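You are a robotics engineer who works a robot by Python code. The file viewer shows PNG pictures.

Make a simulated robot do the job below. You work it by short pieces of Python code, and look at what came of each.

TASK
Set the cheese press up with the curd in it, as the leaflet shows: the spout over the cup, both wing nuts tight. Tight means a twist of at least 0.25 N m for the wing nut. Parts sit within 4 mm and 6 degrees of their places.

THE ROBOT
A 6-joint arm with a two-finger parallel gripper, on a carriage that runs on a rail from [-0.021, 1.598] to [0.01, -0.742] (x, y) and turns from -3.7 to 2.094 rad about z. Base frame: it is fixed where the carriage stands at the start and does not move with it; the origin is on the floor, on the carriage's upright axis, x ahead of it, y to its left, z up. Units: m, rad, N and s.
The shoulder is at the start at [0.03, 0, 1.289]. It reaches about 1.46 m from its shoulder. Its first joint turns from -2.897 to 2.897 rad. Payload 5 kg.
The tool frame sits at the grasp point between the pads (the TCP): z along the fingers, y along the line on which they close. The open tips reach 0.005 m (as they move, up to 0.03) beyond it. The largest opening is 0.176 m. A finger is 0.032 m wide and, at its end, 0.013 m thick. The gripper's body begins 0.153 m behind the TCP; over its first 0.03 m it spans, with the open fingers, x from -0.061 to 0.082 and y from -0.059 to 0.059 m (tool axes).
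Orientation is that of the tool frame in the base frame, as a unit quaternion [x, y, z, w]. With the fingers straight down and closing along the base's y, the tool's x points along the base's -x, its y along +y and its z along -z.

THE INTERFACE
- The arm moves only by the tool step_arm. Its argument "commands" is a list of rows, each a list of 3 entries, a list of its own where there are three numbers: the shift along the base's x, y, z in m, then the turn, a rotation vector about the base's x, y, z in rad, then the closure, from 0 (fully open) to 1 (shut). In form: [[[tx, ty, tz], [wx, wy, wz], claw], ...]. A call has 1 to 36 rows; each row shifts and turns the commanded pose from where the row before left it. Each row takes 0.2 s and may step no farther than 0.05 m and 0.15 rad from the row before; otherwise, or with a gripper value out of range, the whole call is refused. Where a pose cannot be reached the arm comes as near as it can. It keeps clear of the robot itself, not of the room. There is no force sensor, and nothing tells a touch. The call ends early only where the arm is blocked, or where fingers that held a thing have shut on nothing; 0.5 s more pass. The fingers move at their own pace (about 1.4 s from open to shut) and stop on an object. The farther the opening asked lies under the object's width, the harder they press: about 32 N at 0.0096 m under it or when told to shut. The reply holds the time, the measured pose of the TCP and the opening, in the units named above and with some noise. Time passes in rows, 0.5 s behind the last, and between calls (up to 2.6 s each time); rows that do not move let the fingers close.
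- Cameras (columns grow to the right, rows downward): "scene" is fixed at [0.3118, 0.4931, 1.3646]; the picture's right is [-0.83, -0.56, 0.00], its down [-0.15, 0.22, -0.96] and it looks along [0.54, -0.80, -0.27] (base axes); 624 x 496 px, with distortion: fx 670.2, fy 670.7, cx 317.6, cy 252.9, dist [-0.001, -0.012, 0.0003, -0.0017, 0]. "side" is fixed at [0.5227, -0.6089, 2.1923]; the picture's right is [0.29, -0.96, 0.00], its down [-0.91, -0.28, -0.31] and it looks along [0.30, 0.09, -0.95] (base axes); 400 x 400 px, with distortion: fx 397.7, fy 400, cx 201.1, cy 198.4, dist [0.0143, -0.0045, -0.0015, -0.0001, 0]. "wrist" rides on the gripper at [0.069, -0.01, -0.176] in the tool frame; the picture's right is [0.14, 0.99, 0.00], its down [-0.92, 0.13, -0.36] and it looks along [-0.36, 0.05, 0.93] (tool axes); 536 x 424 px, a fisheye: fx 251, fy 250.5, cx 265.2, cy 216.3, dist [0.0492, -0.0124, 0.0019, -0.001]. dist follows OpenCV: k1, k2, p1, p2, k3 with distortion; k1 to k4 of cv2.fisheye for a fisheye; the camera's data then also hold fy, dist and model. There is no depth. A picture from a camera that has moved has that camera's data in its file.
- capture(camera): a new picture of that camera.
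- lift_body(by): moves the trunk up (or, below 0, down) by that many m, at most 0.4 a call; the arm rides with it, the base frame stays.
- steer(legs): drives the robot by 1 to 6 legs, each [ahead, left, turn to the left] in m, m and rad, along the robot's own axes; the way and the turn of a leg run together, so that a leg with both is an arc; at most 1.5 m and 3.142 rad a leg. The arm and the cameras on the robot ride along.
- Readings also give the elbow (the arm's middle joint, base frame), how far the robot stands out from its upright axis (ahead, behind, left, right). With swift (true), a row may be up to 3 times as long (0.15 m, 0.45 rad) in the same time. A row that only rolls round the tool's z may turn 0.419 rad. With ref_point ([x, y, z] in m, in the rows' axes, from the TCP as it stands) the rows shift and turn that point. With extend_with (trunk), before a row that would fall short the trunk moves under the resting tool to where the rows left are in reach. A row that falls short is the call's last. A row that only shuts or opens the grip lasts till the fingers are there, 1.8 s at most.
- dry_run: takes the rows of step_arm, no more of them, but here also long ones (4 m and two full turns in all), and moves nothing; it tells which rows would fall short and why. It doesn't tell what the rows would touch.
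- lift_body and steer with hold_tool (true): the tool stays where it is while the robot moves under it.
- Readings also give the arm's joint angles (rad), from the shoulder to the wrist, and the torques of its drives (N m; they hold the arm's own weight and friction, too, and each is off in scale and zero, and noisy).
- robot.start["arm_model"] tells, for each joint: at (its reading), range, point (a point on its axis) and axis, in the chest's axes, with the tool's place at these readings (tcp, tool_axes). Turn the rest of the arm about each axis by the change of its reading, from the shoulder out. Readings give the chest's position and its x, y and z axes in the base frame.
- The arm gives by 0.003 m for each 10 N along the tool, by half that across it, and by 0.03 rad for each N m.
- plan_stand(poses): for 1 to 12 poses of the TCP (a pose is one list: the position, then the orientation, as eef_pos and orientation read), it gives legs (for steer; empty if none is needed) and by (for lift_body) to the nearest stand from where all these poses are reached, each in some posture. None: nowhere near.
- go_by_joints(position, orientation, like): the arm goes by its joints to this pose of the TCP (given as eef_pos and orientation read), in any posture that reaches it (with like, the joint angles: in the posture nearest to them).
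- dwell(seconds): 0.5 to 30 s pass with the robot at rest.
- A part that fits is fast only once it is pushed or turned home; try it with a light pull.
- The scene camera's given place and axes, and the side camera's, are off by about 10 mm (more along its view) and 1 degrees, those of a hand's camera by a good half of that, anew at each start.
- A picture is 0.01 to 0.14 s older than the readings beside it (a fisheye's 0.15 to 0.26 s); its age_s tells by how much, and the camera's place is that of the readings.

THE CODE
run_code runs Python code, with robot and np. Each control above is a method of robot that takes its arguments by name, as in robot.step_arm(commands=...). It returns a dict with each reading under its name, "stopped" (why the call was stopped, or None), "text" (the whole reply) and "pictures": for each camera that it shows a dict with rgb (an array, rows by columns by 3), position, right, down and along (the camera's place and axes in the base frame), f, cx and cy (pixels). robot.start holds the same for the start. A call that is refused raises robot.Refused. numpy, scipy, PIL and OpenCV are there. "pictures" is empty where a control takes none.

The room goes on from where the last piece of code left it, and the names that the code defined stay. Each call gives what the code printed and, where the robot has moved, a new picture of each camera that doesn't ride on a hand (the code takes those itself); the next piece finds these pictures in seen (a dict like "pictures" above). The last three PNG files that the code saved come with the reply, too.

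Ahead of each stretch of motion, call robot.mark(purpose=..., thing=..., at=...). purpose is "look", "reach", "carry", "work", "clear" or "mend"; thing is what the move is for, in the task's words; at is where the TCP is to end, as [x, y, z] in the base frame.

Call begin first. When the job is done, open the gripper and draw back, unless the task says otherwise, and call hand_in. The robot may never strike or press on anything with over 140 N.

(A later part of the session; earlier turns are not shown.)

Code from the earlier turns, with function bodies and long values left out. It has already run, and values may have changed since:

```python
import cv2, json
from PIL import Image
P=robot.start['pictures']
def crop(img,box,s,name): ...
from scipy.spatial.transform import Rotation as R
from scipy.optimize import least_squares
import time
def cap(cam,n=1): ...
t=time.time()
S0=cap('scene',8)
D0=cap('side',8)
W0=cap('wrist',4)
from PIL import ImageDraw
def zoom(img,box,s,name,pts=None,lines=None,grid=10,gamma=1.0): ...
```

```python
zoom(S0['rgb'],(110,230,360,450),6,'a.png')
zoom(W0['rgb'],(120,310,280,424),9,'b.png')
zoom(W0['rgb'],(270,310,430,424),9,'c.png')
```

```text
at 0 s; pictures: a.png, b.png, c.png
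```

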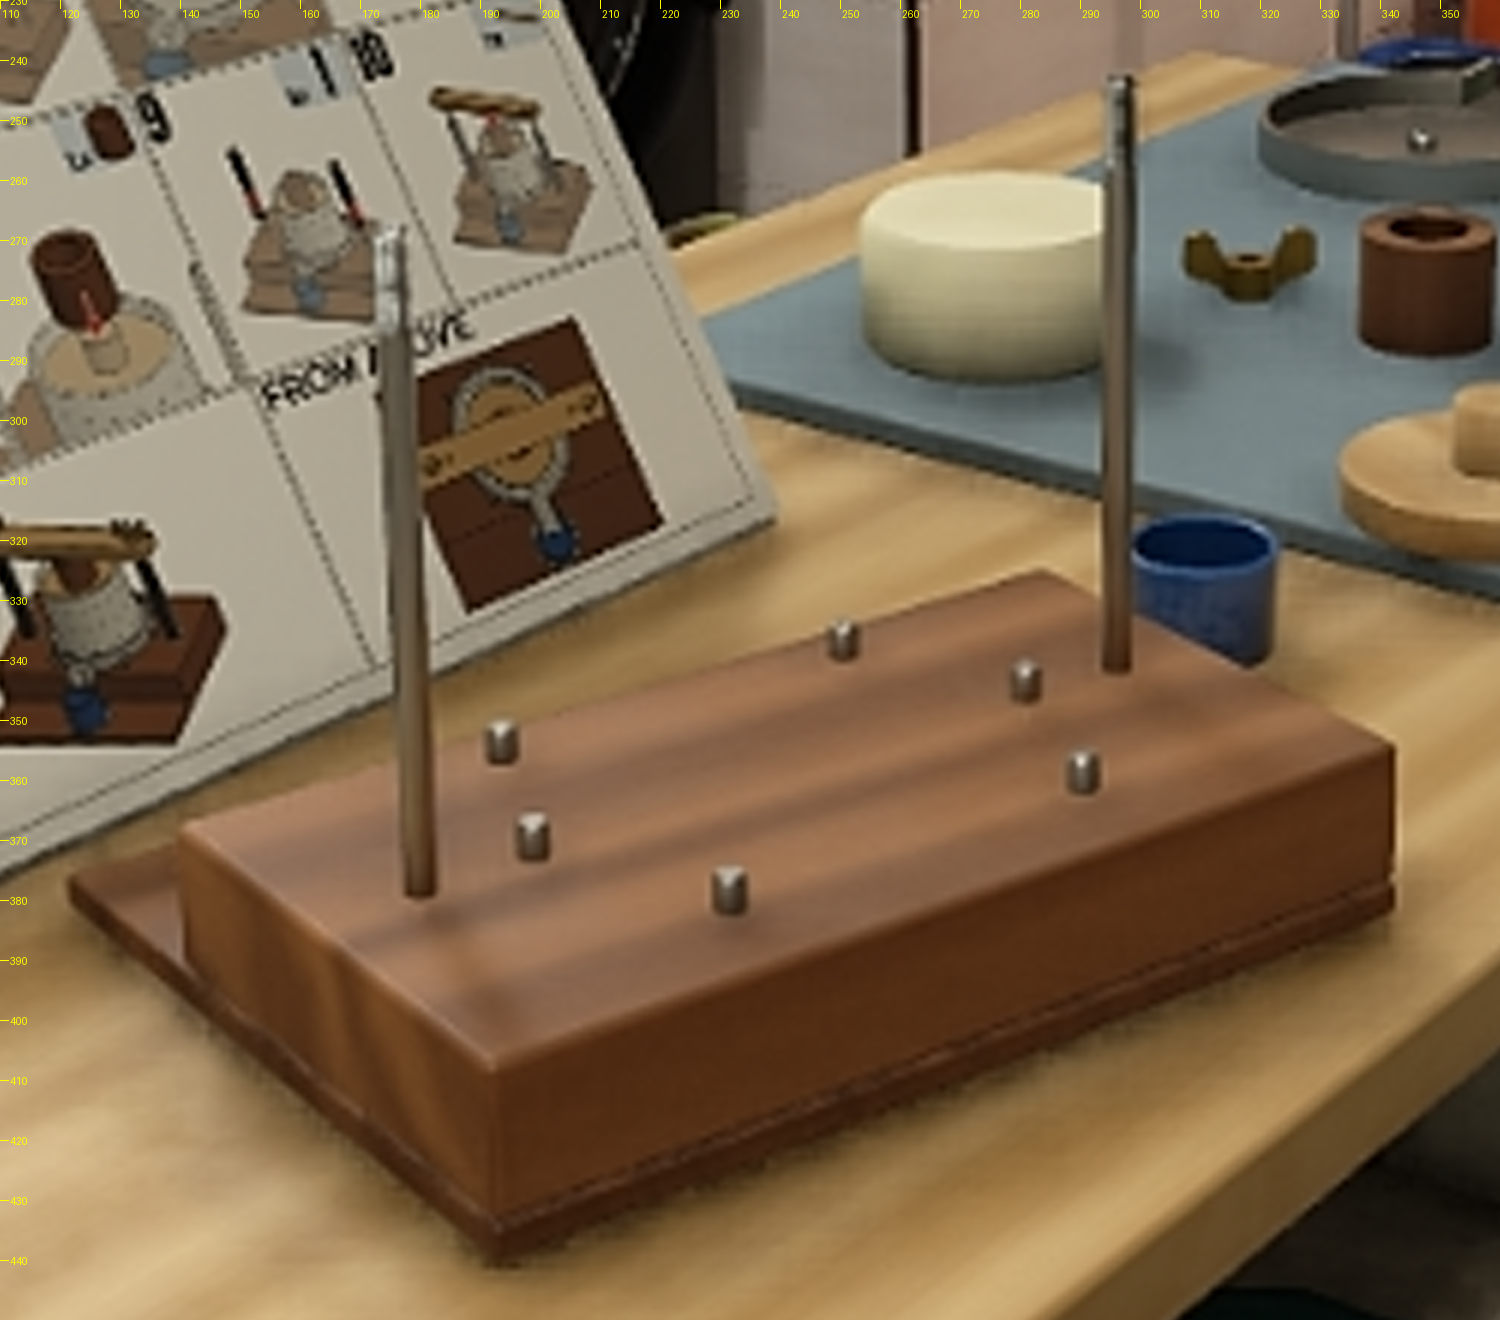

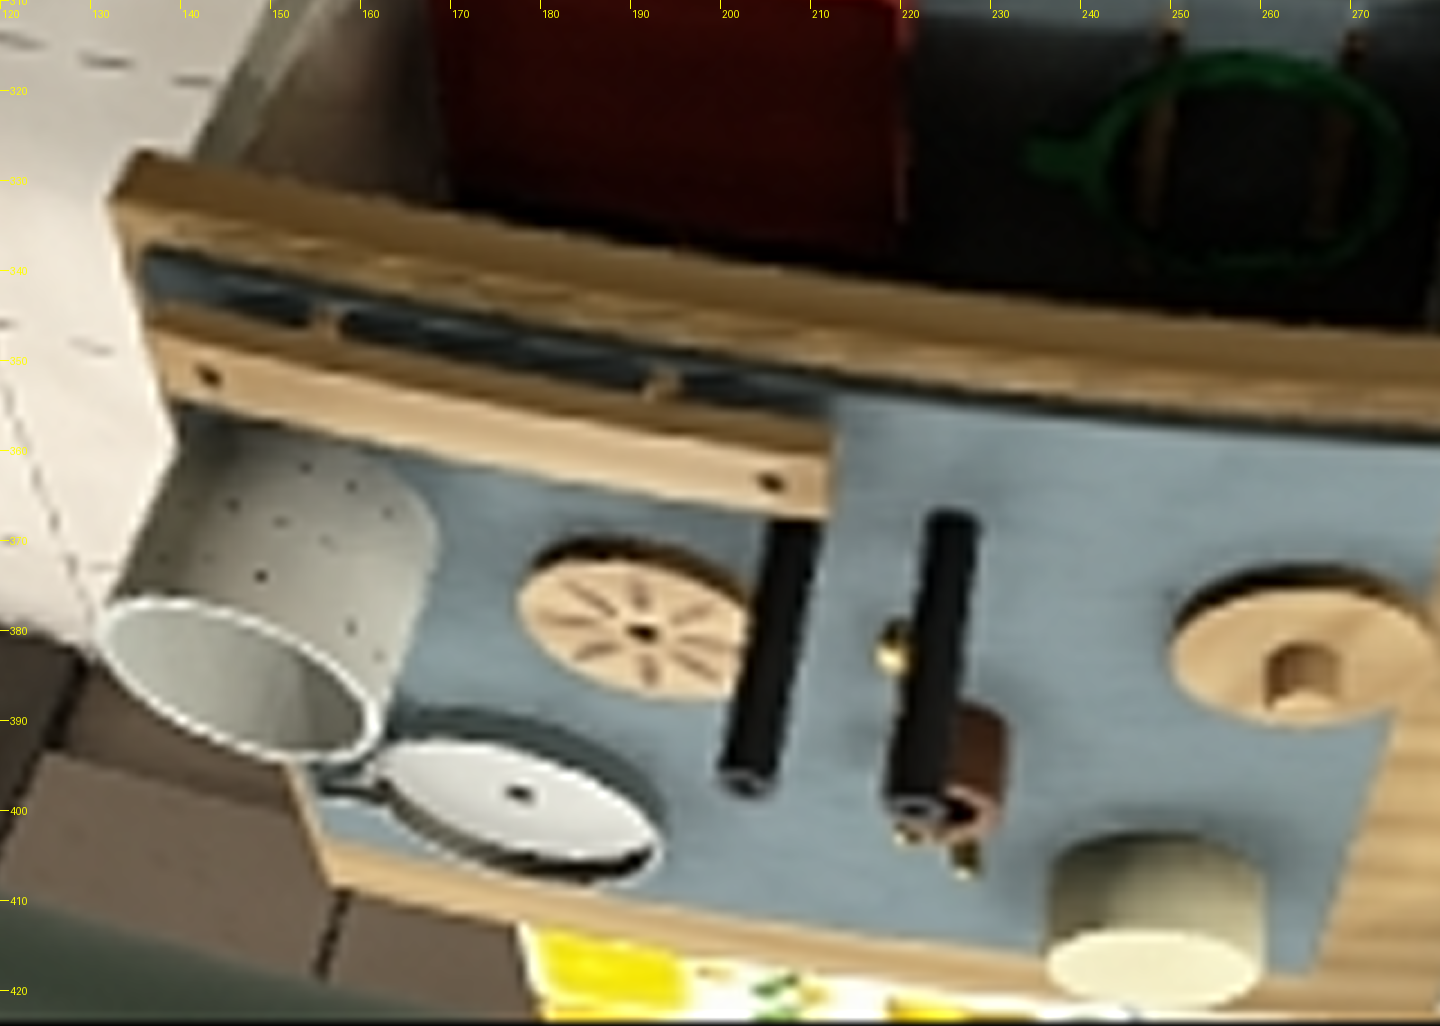

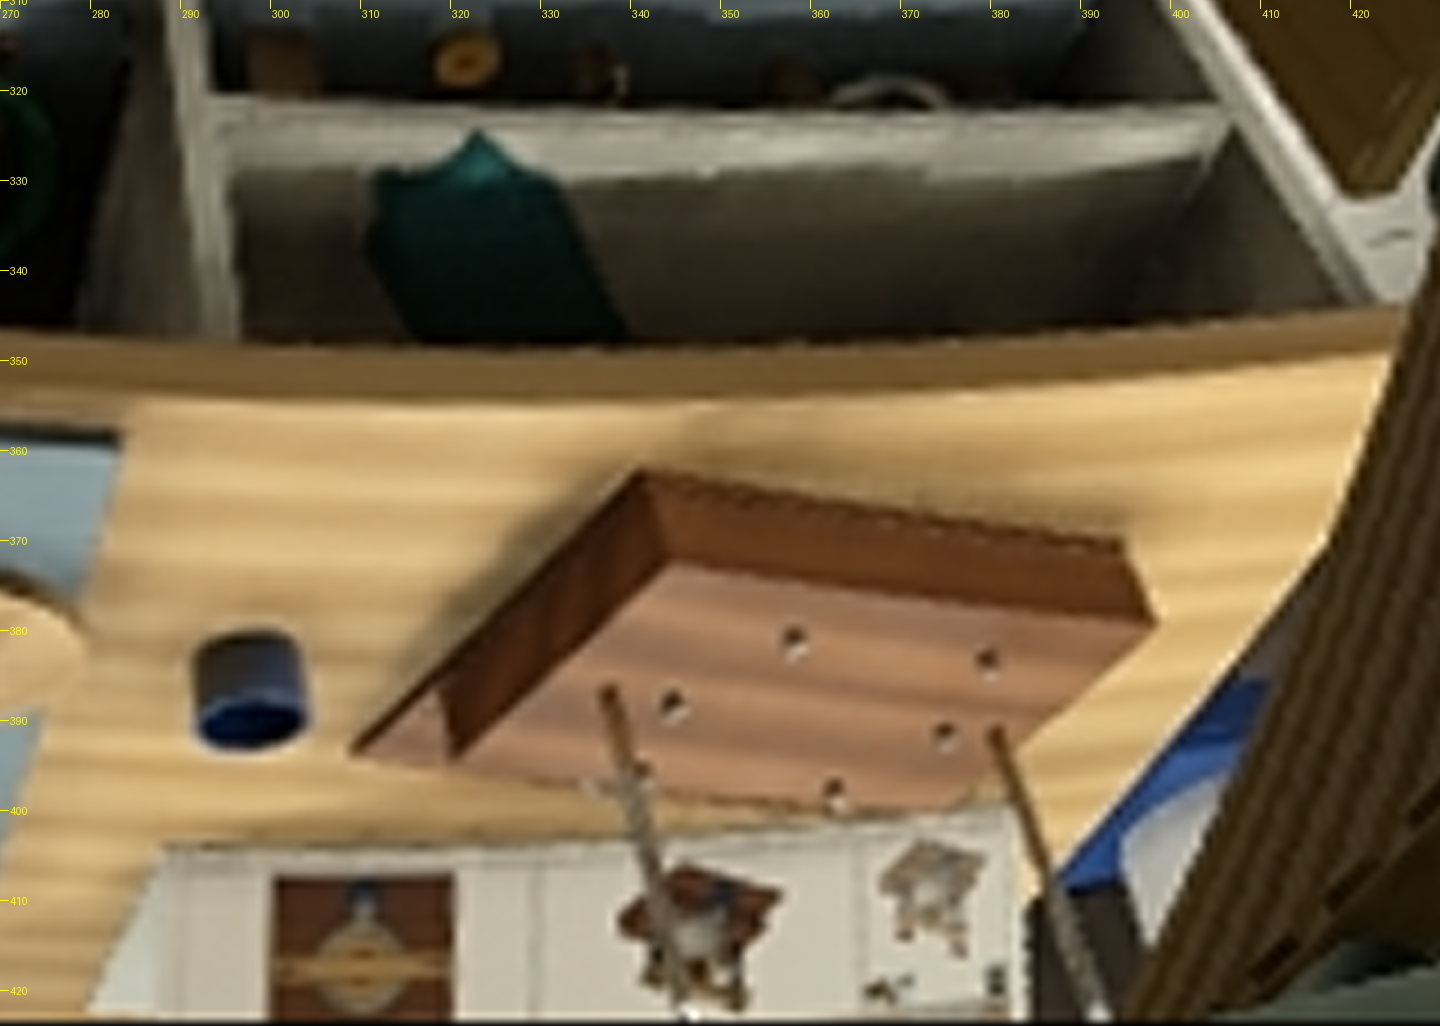

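```python
for i in range(3):
    r=robot.capture(camera='wrist'); p=r['pictures']['wrist']; print(p['position'],p['right'],p['along'])
print(r['text'])
lib=r'''
def camR(p): 
    M=np.array([p['right'],p['down'],p['along']],float).T
    U,_,Vt=np.linalg.svd(M); return U@Vt
def kind(p): return 'wrist' if p['model']=='fisheye' else ('scene' if p['f']>600 else 'side')
def pose(p,cal=None):
    c=(cal or CAL)[kind(p)]; R0=p.get('R0')
    if R0 is None: R0=p['R0']=camR(p)
    return np.array(p['position'])+R0@c[:3], R0@R.from_rotvec(c[3:6]).as_matrix()
def projc(p,Q):
    d=p['dist']
    if p['model']=='fisheye':
        r=np.hypot(Q[:,0],Q[:,1])+1e-12; th=np.arctan2(r,Q[:,2]); t2=th*th
        td=th*(1+t2*(d[0]+t2*(d[1]+t2*(d[2]+t2*d[3])))); x=Q[:,0]/r*td; y=Q[:,1]/r*td
    else:
        a=Q[:,0]/Q[:,2]; b=Q[:,1]/Q[:,2]; r2=a*a+b*b; k=1+r2*(d[0]+r2*(d[1]+r2*d[4]))
        x=a*k+2*d[2]*a*b+d[3]*(r2+2*a*a); y=b*k+d[2]*(r2+2*b*b)+2*d[3]*a*b
    return np.c_[p['f']*x+p['cx'],p['fy']*y+p['cy']]
def proj(p,X,cal=None):
    X=np.asarray(X,float); o,M=pose(p,cal); uv=projc(p,(np.atleast_2d(X)-o)@M)
    return uv[0] if X.ndim==1 else uv
def ray(p,uv,cal=None):
    uv=np.asarray(uv,float); U=np.atleast_2d(uv); o,M=pose(p,cal); d=p['dist']
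    if p['model']=='fisheye':
        x=(U[:,0]-p['cx'])/p['f']; y=(U[:,1]-p['cy'])/p['fy']; td=np.hypot(x,y)+1e-12; th=td.copy()
        for i in range(25):
            t2=th*th; th=td/(1+t2*(d[0]+t2*(d[1]+t2*(d[2]+t2*d[3]))))
        v=np.c_[x/td*np.sin(th),y/td*np.sin(th),np.cos(th)]
    else:
        K=np.array([[p['f'],0,p['cx']],[0,p['fy'],p['cy']],[0,0,1]])
        n=cv2.undistortPoints(U.reshape(-1,1,2),K,np.array(d)).reshape(-1,2); v=np.c_[n,np.ones(len(n))]; v/=np.linalg.norm(v,axis=1)[:,None]
    v=v@M.T
    return o,(v[0] if uv.ndim==1 else v)
def onz(p,uv,z,cal=None):
    o,v=ray(p,uv,cal)
    return o+v*((z-o[2])/v[...,2])[...,None]
'''
exec(lib)
CAL={'scene':np.zeros(6),'side':np.zeros(6),'wrist':np.zeros(6)}
PIC={'S0':S0,'D0':D0,'W0':W0}
OBS=[]
def add(pic,box,s,d,sig=0.5):
    for k,(X,Y) in d.items(): OBS.append((pic,k,np.array([box[0]+X/s,box[1]+Y/s]),sig))
add('D0',(60,120),10,dict(rodA_t=(150,214),rodA_b=(285,420),rodB_t=(680,550),rodB_b=(762,726),p1=(486,370),p2=(347,456),p3=(305,606),p4=(544,760),p5=(688,673),p6=(724,521),
   bA0=(82,562),bA1=(340,229),bB1=(945,603),bB0=(692,960),lA=(478,139),lB=(1063,499),cup=(1161,689),leafR=(1302,308)))
add('D0',(180,120),8,dict(mat0=(42,945),mat2=(1338,297),tab2=(1388,148),tab1=(1176,1311),knob=(221,682),spacer=(579,540),nut1=(615,403),nut2=(572,728),disc=(808,770),sl1=(519,829),sl2=(659,869),h1=(608,1040),h2=(1098,1177),mould=(1171,877),traypin=(1049,443),curd=(439,228)))
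add('S0',(110,230),6,dict(rodA_t=(390,230),rodA_b=(421,893),rodB_t=(1121,78),rodB_b=(1116,669),p1=(501,741),p2=(533,836),p3=(730,889),p4=(1083,772),p5=(1025,680),p6=(843,639),
   bA0=(495,1066),bA1=(178,833),bB1=(1043,567),bB0=(1396,744),lA=(66,878),cup=(1204,545),leafR=(777,519)))
add('S0',(220,210),5,dict(mat0=(933,640),tab2=(450,143),tab1=(1419,320),knob=(698,429),spacer=(640,290),nut1=(491,316),nut2=(813,370),disc=(897,308),sl1=(984,161),sl2=(1043,133),h1=(1145,370),h2=(1314,251),mould=(1088,94),traypin=(635,216),curd=(283,274)))
add('W0',(120,310),9,dict(tab1=(107,201),tab2=(331,888),h2=(208,376),h1=(771,482),disc=(644,632),sl2=(745,781),sl1=(914,809),spacer=(945,808),knob=(1302,697),traypin=(519,794),mould=(240,680),curd=(1154,968)),0.8)
add('W0',(270,310),9,dict(mat0=(120,447),cup=(252,724),lB=(349,754),bB1=(452,762),bB0=(673,560),bA0=(1158,623),p4=(795,641),p3=(988,662),p2=(946,737),p5=(672,706),p1=(835,794),rodB_b=(609,692),rodA_b=(995,733),leafR=(162,846)),0.8)
ZG=[['bA0','bA1','bB0','bB1','rodA_b','rodB_b'],['p1','p2','p3','p4','p5','p6'],['rodA_t','rodB_t'],['lA','lB'],['tab1','tab2','leafR'],['nut1','nut2'],['sl1','sl2'],['h1','h2'],['mat0','mat2']]
VG=[('rodA_t','rodA_b'),('rodB_t','rodB_b')]
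PT={}
def BA(verbose=True):
    global CAL
    names=sorted({o[1] for o in OBS}); idx={n:i for i,n in enumerate(names)}
    for n in names:
        if n not in PT:
            o=[o for o in OBS if o[1]==n][0]; PT[n]=onz(PIC[o[0]],o[2],0.95)
    x0=np.r_[CAL['scene'],CAL['side'],CAL['wrist'],np.concatenate([PT[n] for n in names])]
    by={}
    for o in OBS: by.setdefault(o[0],[]).append(o)
    by={k:(np.array([idx[o[1]] for o in v]),np.array([o[2] for o in v]),np.array([o[3] for o in v])) for k,v in by.items()}
    pr=np.r_[[.007,.007,.012],[.012]*3,[.007,.007,.012],[.012]*3,[.004,.004,.006],[.007]*3]
    def f(x):
        cal={'scene':x[:6],'side':x[6:12],'wrist':x[12:18]}; X=x[18:].reshape(-1,3); r=[]
        for k,(i,uv,sg) in by.items(): r.append(((proj(PIC[k],X[i],cal)-uv)/sg[:,None]).ravel())
        r.append(x[:18]/pr)
        for g in ZG:
            z=X[[idx[n] for n in g if n in idx],2]; r.append((z-z.mean())/0.0005)
        for a,b in VG: r.append((X[idx[a],:2]-X[idx[b],:2])/0.0003)
        return np.concatenate(r)
    s=least_squares(f,x0,loss='soft_l1',f_scale=2,x_scale=0.01); x=s.x
    CAL={'scene':x[:6],'side':x[6:12],'wrist':x[12:18]}
    C=np.linalg.pinv(s.jac.T@s.jac); sd=np.sqrt(np.diag(C))
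    for n in names: PT[n]=x[18+3*idx[n]:21+3*idx[n]]
    if verbose:
        print({k:v.round(4) for k,v in CAL.items()},sd[:18].round(4))
        for n in names: print(n,PT[n].round(4),(sd[18+3*idx[n]:21+3*idx[n]]*1000).round(1),[(o[0],tuple((proj(PIC[o[0]],PT[n])-o[2]).round(1).tolist())) for o in OBS if o[1]==n])
np.set_printoptions(suppress=True,linewidth=200)
BA()
```

```text
[ 0.1279 -0.6434  1.4099] [-1.383e-01  9.904e-01 -1.000e-04] [ 0.3587  0.05   -0.9321]
[ 0.1279 -0.6434  1.4099] [-1.383e-01  9.904e-01 -1.000e-04] [ 0.3587  0.05   -0.9321]
[ 0.1279 -0.6434  1.4099] [-1.383e-01  9.904e-01 -1.000e-04] [ 0.3587  0.05   -0.9321]
taken
{'scene': array([ 0.0018, -0.0043,  0.0027, -0.0107,  0.0038, -0.0134]), 'side': array([ 0.0053,  0.0008, -0.018 , -0.0023,  0.0066,  0.0017]), 'wrist': array([ 0.0027, -0.0003,  0.0072,  0.0072,  0.0022, -0.0029])} [0.0059 0.0057 0.0086 0.0027 0.0051 0.0026 0.0057 0.0056 0.0082 0.0044 0.0048 0.005  0.0039 0.0037 0.0057 0.0047 0.004  0.0047]
bA0 [ 0.8548 -0.0517  0.9487] [6.5 6.3 6.9] [('D0', (-0.2, -0.2)), ('S0', (0.1, -0.1)), ('W0', (0.1, 0.2))]
bA1 [ 0.993  -0.0897  0.9485] [7.5 6.6 6.9] [('D0', (-0.4, 0.4)), ('S0', (-0.1, -0.5))]
bB0 [ 0.785  -0.2955  0.9488] [6.  5.5 6.9] [('D0', (-0.2, -0.4)), ('S0', (0.2, 0.1)), ('W0', (-0.3, 0.3))]
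bB1 [ 0.9246 -0.3363  0.9489] [7.  5.8 6.9] [('D0', (0.1, 0.3)), ('S0', (-0.1, 0.1)), ('W0', (-0.3, 0.1))]
cup [ 0.9229 -0.4125  0.9313] [7.1 5.7 7.1] [('D0', (0.1, 0.1)), ('S0', (-0.1, -0.1)), ('W0', (0.2, -0.2))]
curd [ 1.1121 -0.5647  0.9608] [8.8 6.4 7.3] [('D0', (-0.1, -0.1)), ('S0', (0.1, 0.0)), ('W0', (-0.2, 0.1))]
disc [ 0.9361 -0.7767  0.9249] [7.9 6.7 7.4] [('D0', (0.0, -0.1)), ('S0', (0.1, -0.0)), ('W0', (0.2, -0.1))]
h1 [ 0.7983 -0.7237  0.9388] [6.8 6.1 7.2] [('D0', (0.0, 0.1)), ('S0', (-0.0, -0.2)), ('W0', (0.3, -0.1))]
h2 [ 0.8022 -0.9242  0.939 ] [7.3 7.2 7.2] [('D0', (0.2, 0.0)), ('S0', (-0.0, 0.1)), ('W0', (0.4, -0.2))]
knob [ 0.8945 -0.5322  0.9481] [7.  5.7 7.1] [('D0', (0.0, -0.1)), ('S0', (0.2, 0.2)), ('W0', (-0.0, 1.3))]
lA [ 1.0574 -0.1086  0.9099] [8.1 6.8 7.3] [('D0', (0.0, -0.1)), ('S0', (0.0, 0.0))]
lB [ 0.9868 -0.3544  0.9098] [7.8 6.1 7.4] [('D0', (0.1, 0.1)), ('W0', (0.2, 0.3))]
leafR [ 1.0845 -0.4124  0.9017] [8.5 6.3 7.6] [('D0', (0.2, 0.1)), ('S0', (-0.1, 0.2)), ('W0', (0.2, -0.2))]
mat0 [ 0.7752 -0.4908  0.9086] [6.2 5.4 7.2] [('D0', (0.0, -0.0)), ('S0', (-0.0, -0.0)), ('W0', (0.1, -0.2))]
mat2 [ 1.2206 -0.954   0.9086] [10.9  8.4  7.2] [('D0', (-0.0, 0.0))]
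mould [ 0.9113 -0.9127  0.998 ] [8.  7.2 7.1] [('D0', (-0.1, -0.1)), ('S0', (0.0, 0.0)), ('W0', (-0.4, -0.0))]
nut1 [ 1.0712 -0.6585  0.9261] [8.7 6.6 7.4] [('D0', (0.0, -0.1)), ('S0', (0.0, 0.1))]
nut2 [ 0.9242 -0.6774  0.926 ] [7.6 6.3 7.3] [('D0', (-0.0, 0.0)), ('S0', (-0.0, -0.1))]
p1 [ 0.9572 -0.16    0.9545] [7.2 6.2 6.9] [('D0', (0.0, 0.2)), ('S0', (-0.1, -0.0)), ('W0', (-0.2, -0.1))]
p2 [ 0.9146 -0.1263  0.9545] [6.9 6.2 6.9] [('D0', (0.1, 0.0)), ('S0', (-0.0, 0.0)), ('W0', (0.0, -0.3))]
p3 [ 0.8603 -0.1323  0.9545] [6.5 6.  6.9] [('D0', (-0.0, -0.1)), ('S0', (0.0, 0.0)), ('W0', (0.1, 0.1))]
p4 [ 0.8322 -0.2281  0.9544] [6.3 5.7 6.9] [('D0', (0.0, 0.2)), ('S0', (-0.1, -0.1)), ('W0', (0.3, -0.1))]
p5 [ 0.8755 -0.2629  0.9545] [6.6 5.7 6.9] [('D0', (0.0, -0.1)), ('S0', (0.0, 0.0)), ('W0', (0.0, -0.0))]
p6 [ 0.9294 -0.2564  0.9545] [7.  5.9 6.9] [('D0', (0.1, 0.1)), ('S0', (-0.1, 0.0))]
rodA_b [ 0.923  -0.0986  0.9489] [6.8 6.2 6.9] [('D0', (0.0, -0.1)), ('S0', (0.0, 0.1)), ('W0', (-0.4, -0.6))]
rodA_t [ 0.923  -0.0986  1.1064] [6.8 6.2 6.1] [('D0', (-0.2, -0.1)), ('S0', (0.0, -0.2))]
rodB_b [ 0.8673 -0.2913  0.949 ] [6.4 5.6 6.9] [('D0', (0.0, -0.3)), ('S0', (0.1, 0.3)), ('W0', (-0.2, -0.7))]
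rodB_t [ 0.8673 -0.2913  1.1067] [6.4 5.6 6.1] [('D0', (0.3, 0.1)), ('S0', (-0.1, 0.2))]
sl1 [ 0.8464 -0.6635  1.0307] [6.8 5.7 6.6] [('D0', (0.1, 0.1)), ('S0', (-0.1, 0.0)), ('W0', (0.1, -0.1))]
sl2 [ 0.8466 -0.7183  1.0306] [6.9 5.9 6.7] [('D0', (0.0, 0.2)), ('S0', (-0.1, -0.1)), ('W0', (0.1, 0.3))]
spacer [ 0.9964 -0.658   0.9518] [8.  6.3 7.2] [('D0', (-0.1, -0.1)), ('S0', (0.1, 0.1)), ('W0', (-0.3, 0.2))]
tab1 [ 0.7668 -0.9734  0.9015] [7.3 7.6 7.6] [('D0', (-0.1, -0.0)), ('S0', (0.1, -0.4)), ('W0', (0.1, 0.0))]
tab2 [ 1.3025 -0.9644  0.9016] [11.7  8.8  7.7] [('D0', (0.0, 0.2)), ('S0', (-0.2, -0.1)), ('W0', (-0.0, -0.5))]
traypin [ 1.1106 -0.8432  0.9211] [9.6 7.5 7.8] [('D0', (-0.0, -0.2)), ('S0', (0.2, 0.1)), ('W0', (-0.0, 0.3))]
at 0 s; pictures: none, as the robot has not moved
```

```python
def circ(c,r,z=None,n=72,a0=0,a1=2*np.pi):
    a=np.linspace(a0,a1,n+1); return np.c_[c[0]+r*np.cos(a),c[1]+r*np.sin(a),np.full(n+1,c[2] if z is None else z)]
def width(p,c,uvl,uvr):
    out=[]
    for uv in (uvl,uvr):
        o,v=ray(p,uv); h=v[:2]/np.linalg.norm(v[:2]); d=np.array(c[:2])-o[:2]; out.append(d[0]*h[1]-d[1]*h[0])
    return round(abs(out[0]-out[1]),4)
def zat(p,uv,c,r):  # height where the ray meets the near side (r>0) of an upright cylinder
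    o,v=ray(p,uv); d=np.linalg.norm(np.array(c[:2])-o[:2])-r; return round(o[2]+v[2]*d/np.linalg.norm(v[:2]),4)
c5=lambda X,Y:(220+X/5,210+Y/5); c6=lambda X,Y:(110+X/6,230+Y/6)
for n,l,r_ in [('cup',(392,552),(517,552)),('traypin',(498,200),(774,200)),('spacer',(583,295),(698,295)),('knob',(565,490),(830,490)),('knob',(661,450),(734,450)),('mould',(966,95),(1210,100)),('sl1',(953,300),(1000,300)),('nut1',(471,340),(512,340)),('nut1',(437,305),(547,305)),('nut2',(758,360),(868,370)),('curd',(165,300),(283,300)),('disc',(785,308),(897,308))]:
    print(n,width(S0,PT[n],c5(*l),c5(*r_)))
print('rod',width(S0,PT['rodA_t'],c6(402,800),c6(434,800)),'pin',width(S0,PT['p3'],c6(713,895),c6(747,895)))
print('tray rim',zat(S0,c5(635,236),PT['traypin'],.065),'bottom',zat(S0,c5(635,267),PT['traypin'],.065))
print('disc',zat(S0,c5(897,346),PT['disc'],.049),zat(S0,c5(897,369),PT['disc'],.049))
print('foll',zat(S0,c5(698,539),PT['knob'],.048),zat(S0,c5(698,569),PT['knob'],.048))
print('curd',zat(S0,c5(283,310),PT['curd'],.046),zat(S0,c5(283,419),PT['curd'],.044))
print('spacer',zat(S0,c5(640,308),PT['spacer'],.024),zat(S0,c5(640,396),PT['spacer'],.024))
print('nut',zat(S0,c5(813,406),PT['nut2'],.009),zat(S0,c5(775,337),PT['nut2'],-.008),zat(S0,c5(491,351),PT['nut1'],.009),zat(S0,c5(450,291),PT['nut1'],0))
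print('pin',zat(S0,c6(730,869),PT['p3'],0),zat(S0,c6(730,914),PT['p3'],.004))
ring=onz(D0,(60+71.5,120+37.9),0.91); print('ring',ring, onz(D0,(60+79,120+37.9),0.91)-ring)
sp=onz(D0,(180+1283/8,120+466/8),0.925); print('spout',sp,sp-PT['traypin'],np.degrees(np.arctan2(*(sp-PT['traypin'])[1::-1])))
for n,a,b in [('nut1',(592,352),(645,442)),('nut2',(586,670),(565,778))]:
    A=onz(D0,(180+a[0]/8,120+a[1]/8),0.935);B=onz(D0,(180+b[0]/8,120+b[1]/8),0.935); print(n,A-B,np.degrees(np.arctan2(*(A-B)[1::-1])))
def Q(psi): return (R.from_rotvec([0,0,psi])*R.from_quat([0,1,0,0]))
d2r=np.pi/180
poses=[[*p,*Q(a*d2r).as_quat()] for p,a in [((0.923,-0.4125,0.94),-16),((0.99,-0.222,0.95),-16),((1.11,-0.843,0.93),-50),((1.11,-0.843,1.05),-50),((1.112,-0.565,0.97),0),((0.923,-0.099,1.27),-16),((0.923,-0.099,1.12),-16),((0.91,-0.913,1.0),0),((0.895,-0.195,1.2),0)]]
print(robot.plan_stand(poses=poses)['text'])
```

```text
cup 0.0435
traypin 0.1326
spacer 0.0479
knob 0.0985
knob 0.0271
mould 0.1107
sl1 0.0183
nut1 0.0177
nut1 0.0474
nut2 0.0453
curd 0.0485
disc 0.0489
rod 0.007 pin 0.0076
tray rim 0.9304 bottom 0.9155
disc 0.9234 0.9132
foll 0.9238 0.9123
curd 0.96 0.9133
spacer 0.9517 0.9136
nut 0.9134 0.9368 0.9133 0.9372
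pin 0.9594 0.9503
ring [ 0.9939836  -0.22209846  0.91      ] [ 0.00776685 -0.02535626  0.        ]
spout [ 1.12696877 -0.94146364  0.925     ] [ 0.01637875 -0.09827274  0.00391894] -80.53770077506944
nut1 [0.03357144 0.03217138 0.        ] 43.780012834738166
nut2 [0.04770265 0.00336827 0.        ] 4.03893287271208
legs: None
by: None
at 0 s; pictures: scene, side
```

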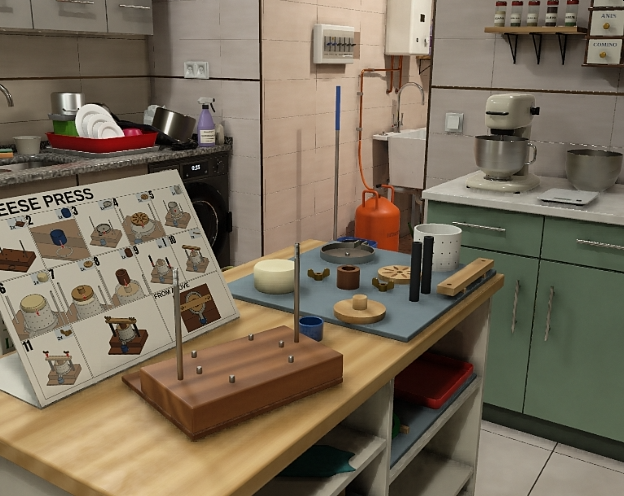

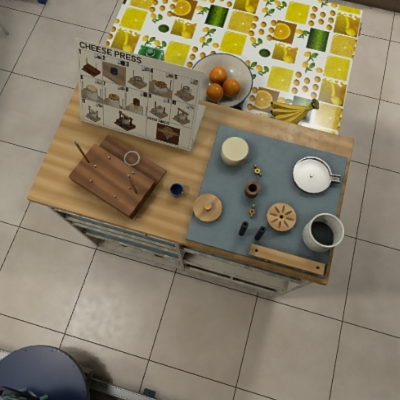

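```python
for idx in ([0,1],[2],[3],[2,3],[4],[5],[5,6],[7],[0,1,4,5,6,7,8],[0,1,2,3,4,7,8],[0,1,2,3,4,6,7,8]):
    print(idx,robot.plan_stand(poses=[poses[i] for i in idx])['text'].replace('\n',' '))
```

```text
[0, 1] legs: [[0.0028, -0.2091, 0.0]] by: 0.0
[2] legs: None by: None
[3] legs: None by: None
[2, 3] legs: None by: None
[4] legs: None by: None
[5] legs: [] by: 0.0
[5, 6] legs: [] by: 0.0
[7] legs: [[0.0091, -0.6907, 0.0]] by: 0.0
[0, 1, 4, 5, 6, 7, 8] legs: None by: None
[0, 1, 2, 3, 4, 7, 8] legs: None by: None
[0, 1, 2, 3, 4, 6, 7, 8] legs: None by: None
at 0 s; pictures: scene, side
```

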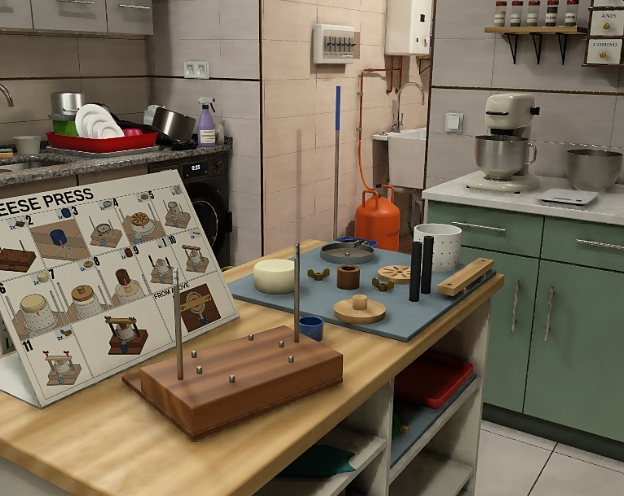

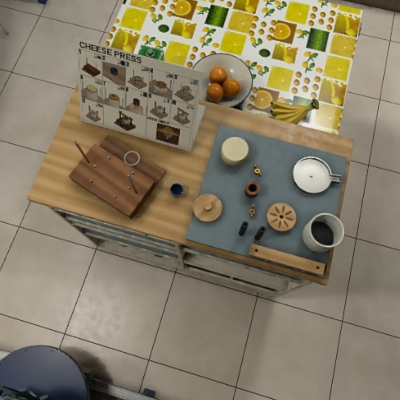

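```python
p0=np.array(robot.start['eef_pos'])
for x in (1.02,1.06,1.08,1.10,1.12,1.14):
    r=robot.dry_run(commands=[[list(np.array([0.8,0,1.1])-p0),[0,0,0],0],[[x-0.8,0,0.95-1.1],[0,0,0],0]])
    print(x,r['text'])
print(r.keys())
```

```text
1.02 every row is in reach
1.06 every row is in reach
1.08 every row is in reach
1.1 every row is in reach
1.12 every row is in reach
1.14 every row is in reach
dict_keys(['stopped', 'text', 'every row is in reach', 'pictures'])
at 0 s; pictures: scene, side
```

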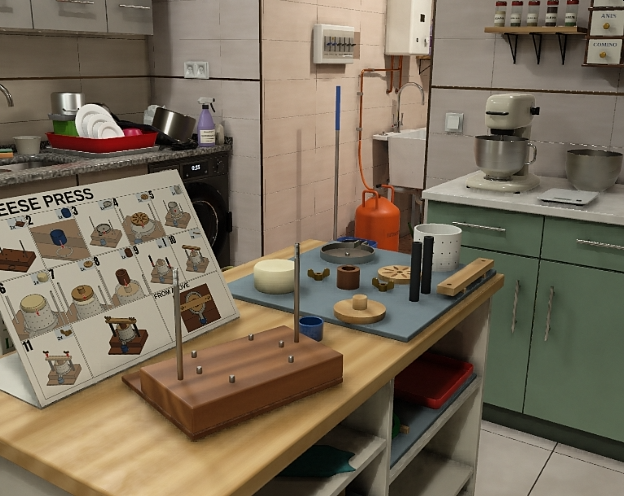

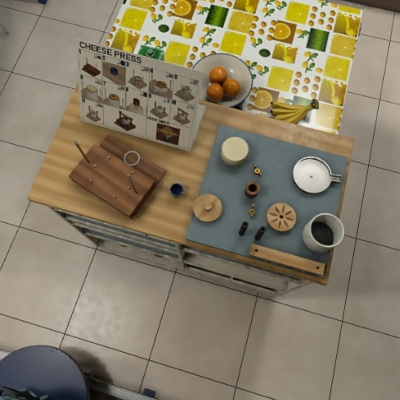

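```python
off=np.array([-0.009,0.68,0])
for p in [(1.12,-0.85,0.93),(1.12,-0.85,1.05),(1.12,-0.85,1.12),(1.12,-0.565,0.96),(1.12,-0.565,1.12),(0.93,-0.09,1.11),(0.93,-0.09,1.27),(0.93,-0.09,1.32),(1.0,-0.22,0.94),(1.0,-0.22,1.15)]:
    q=np.array(p)+off
    r=robot.dry_run(commands=[[list(np.array([0.8,0,1.1])-p0),[0,0,0],0],[list(q-[0.8,0,1.1]),[0,0,0],0]])
    print(p,np.linalg.norm(q+[0,0,0.333]-[0.03,0,1.289]).round(3),r['text'])
```

```text
(1.12, -0.85, 0.93) 1.095 every row is in reach
(1.12, -0.85, 1.05) 1.098 every row is in reach
(1.12, -0.85, 1.12) 1.107 every row is in reach
(1.12, -0.565, 0.96) 1.087 every row is in reach
(1.12, -0.565, 1.12) 1.099 every row is in reach
(0.93, -0.09, 1.11) 1.08 every row is in reach
(0.93, -0.09, 1.27) 1.114 every row is in reach
(0.93, -0.09, 1.32) 1.129 would fall short: row 2 (row 2: the arm is stretched; short by 0.009 m and 0.0 rad; the last pose is in reach with the trunk moved by 0.05 m; with extend_with the robot looks for a place from which the rows are in reach)
(1.0, -0.22, 0.94) 1.066 every row is in reach
(1.0, -0.22, 1.15) 1.083 every row is in reach
at 0 s; pictures: scene, side
```

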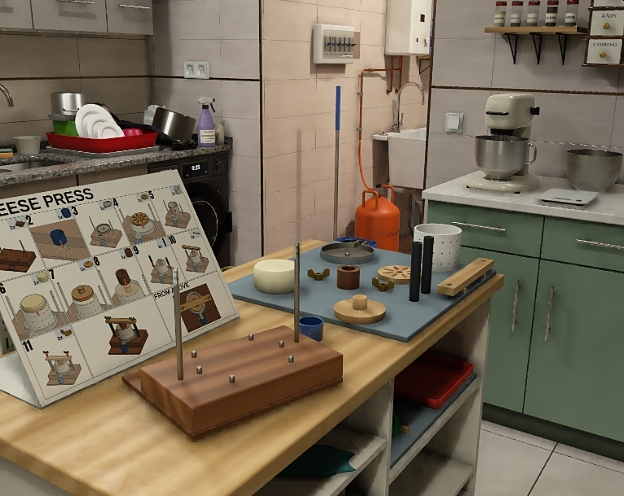

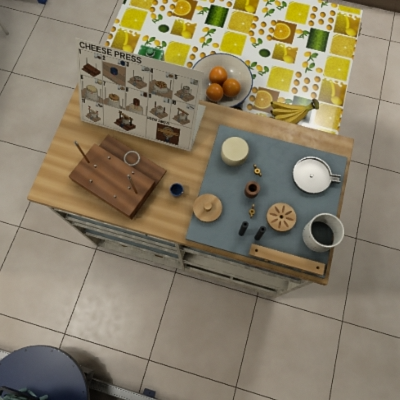

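```python
mlib=r'''
def cl(w): return float(np.clip(1-w/0.176,0,1))
def plan(wps,v=0.22,wmax=0.145,blend=0.04,acc=0.5,nmin=1):
    # wps: (pos, psi_deg or None, closure or None); smooth path with rounded corners
    K=[np.r_[CMD['p'],CMD['psi'],CMD['c']]]
    for w in wps:
        p,a,c=(list(w)+[None,None])[:3]
        K.append(np.r_[K[-1][:3] if p is None else p,K[-1][3] if a is None else a*d2r,K[-1][4] if c is None else c])
    K=np.array(K); sc=np.array([1,1,1,v*0.2/wmax,0])
    def L(d): return max(np.linalg.norm(d[:3]),abs(d[3])*sc[3],abs(d[4])*v*1.4,1e-9)
    pts=[K[0]]
    for i in range(1,len(K)-1):
        a,b=K[i-1]-K[i],K[i+1]-K[i]; bl=blend[i-1] if np.ndim(blend) else blend
        A=K[i]+a*min(.5,bl/L(a)); B=K[i]+b*min(.5,bl/L(b))
        for t in np.linspace(0,1,12): pts.append((1-t)**2*A+2*t*(1-t)*K[i]+t*t*B)
    pts.append(K[-1]); pts=np.array(pts); s=np.r_[0,np.cumsum([L(d) for d in np.diff(pts,axis=0)])]; S=s[-1]
    vp=min(v,np.sqrt(S*acc)); ta=vp/acc; T=S/vp+ta; n=max(nmin,int(np.ceil(T/0.2))); t=np.linspace(0,T,n+1)
    ss=np.where(t<ta,.5*acc*t*t,np.where(t>T-ta,S-.5*acc*(T-t)**2,vp*(t-ta/2)))
    return np.array([np.interp(ss,s,pts[:,j]) for j in range(5)]).T
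def rows_of(X): return [[[float(a) for a in (X[i]-X[i-1])[:3]],[0,0,float(X[i,3]-X[i-1,3])],float(np.clip(X[i,4],0,1))] for i in range(1,len(X))]
def yaw_of(r):
    M=R.from_quat(r['orientation']).as_matrix(); return np.arctan2(-M[0,1],M[1,1])
def show(r):
    e=(R.from_quat(r['orientation'])*Q(CMD['psi']).inv()).as_rotvec()
    print('t',r['clock'],'cmd',CMD['p'].round(4),round(CMD['psi']/d2r,1),'err mm',((np.array(r['eef_pos'])-CMD['p'])*1000).round(1),'mrad',(e*1000).round(1),'w',r['grip_width'],'q',r['joint angles'],'tau',r['joint torques'],'chest',r['chest position'],'STOP '+str(r['stopped']) if r['stopped'] else '')
def run(X,quiet=False):
    global last
    rows=rows_of(X)
    for i in range(0,len(rows),36):
        r=robot.step_arm(commands=rows[i:i+36]); e=X[min(i+36,len(rows))]
        CMD.update(p=e[:3].copy(),psi=e[3],c=e[4]); last=r
        LOG.append((dict(CMD),{k:v for k,v in r.items() if k!='pictures'}))
        if r['stopped']: show(r); print(r['text']); raise RuntimeError('stopped')
    if not quiet: show(r)
    return r
def go(wps,quiet=False,**k): return run(plan(wps,**k),quiet)
def grip(c,n=1):
    x=np.r_[CMD['p'],CMD['psi'],CMD['c']]; X=np.tile(x,(n+1,1)); X[:,4]=np.linspace(CMD['c'],c,n+1); return run(X)
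def snap(name,cam='wrist',n=3):
    p=cap(cam,n); p['cmd']=dict(CMD); p['read']=LOG[-1][1] if LOG else None; PIC[name]=p; return p
def full(p,name='a.png',s=2.5,**k):
    h,w=p['rgb'].shape[:2]; zoom(p['rgb'],(0,0,w,h),s,name,grid=20,**k)
'''
exec(mlib)
CMD=dict(p=np.array([0.1969,-0.6330,1.2327]),psi=0.0,c=0.0); LOG=[]
robot.mark(purpose='reach',thing='cup',at=[0.923,-0.4125,0.945])
r=go([((0.76,-0.46,1.13),-16,cl(0.075))])
print(r['pictures'].keys(), r['text'])
W1=snap('W1'); full(W1); print(W1['position'],W1['right'],W1['along'])
```

```text
t 4.0 cmd [ 0.76 -0.46  1.13] -16.0 err mm [0.6 1.1 0.3] mrad [ 1.4 -4.2  2.2] w 0.0739 q [0.562, 0.75, 0.0, 1.527, 0.003, 0.862, -0.286] tau [-1.09, -68.53, 1.43, -15.76, 0.02, -0.04, 0.02] chest [-0.001, 0.0008, 1.2888] 
dict_keys([]) clock: 4.0
eef_pos: [0.7606, -0.4589, 1.1303]
orientation: [0.138, 0.99, 0.001, 0.002]
grip_width: 0.0739
joint angles: [0.562, 0.75, 0.0, 1.527, 0.003, 0.862, -0.286]
joint torques: [-1.09, -68.53, 1.43, -15.76, 0.02, -0.04, 0.02]
elbow: [0.4338, -0.2532, 1.7359]
joints allow a turn about the tool's z of: [3.142, -2.618]
trunk travel left (down, up): [-0.256, 0.094]
robot x, y, heading: [-0.0008, 0.001, 0.0]
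stands out: [0.831, 0.247, 1.829, 0.974]
chest position: [-0.001, 0.0008, 1.2888]
chest axes: [[1.0, 0.0, 0.0001], [0.0, 1.0, 0.0], [-0.0001, 0.0, 1.0]]
[ 0.6909 -0.4503  1.3056] [0.1391 0.9902 0.0016] [ 0.3612 -0.0493 -0.9312]
at 4 s; pictures: scene, side, a.png
```

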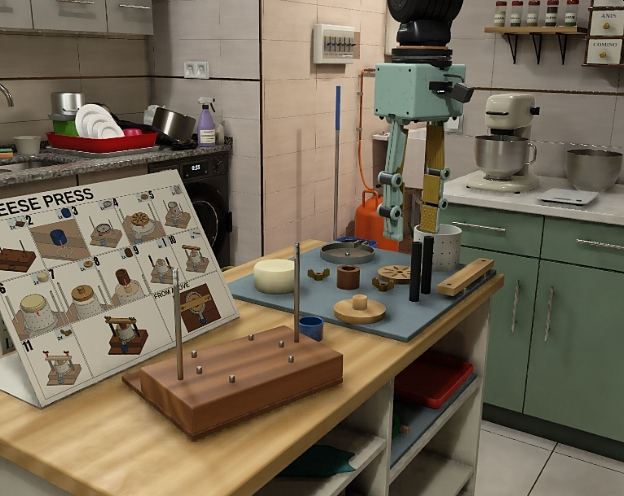

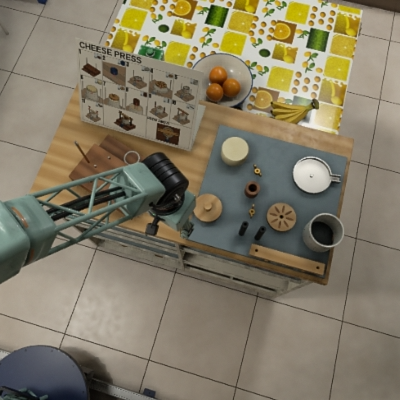

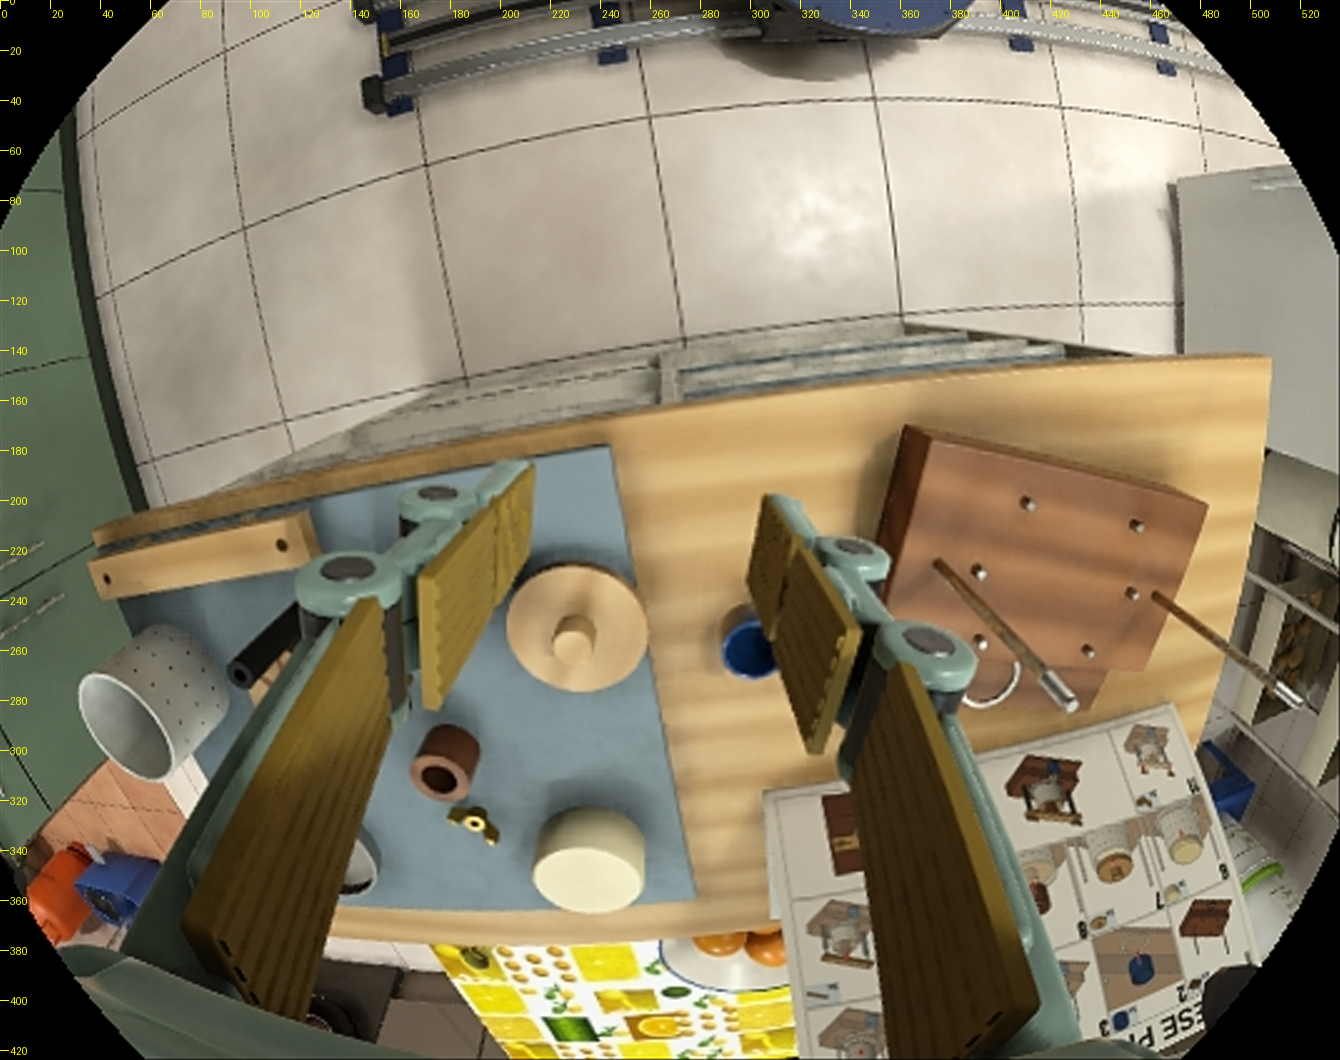

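```python
S1=snap('S1','scene',4)
def toolpts(cmd,pts): return cmd['p']+Q(cmd['psi']).apply(np.array(pts,float))
zoom(W1['rgb'],(340,130,536,300),7,'a.png',pts=proj(W1,np.array(list(PT.values()))))
zoom(W1['rgb'],(20,160,320,380),5,'b.png',pts=proj(W1,np.array(list(PT.values()))))
zoom(S1['rgb'],(350,50,490,260),6,'c.png',pts=proj(S1,toolpts(CMD,[[sx*.016,sy*.037,z] for sx in(-1,1) for sy in(-1,1) for z in (0,0.025)])))
```

```text
at 4 s; pictures: a.png, b.png, c.png
```

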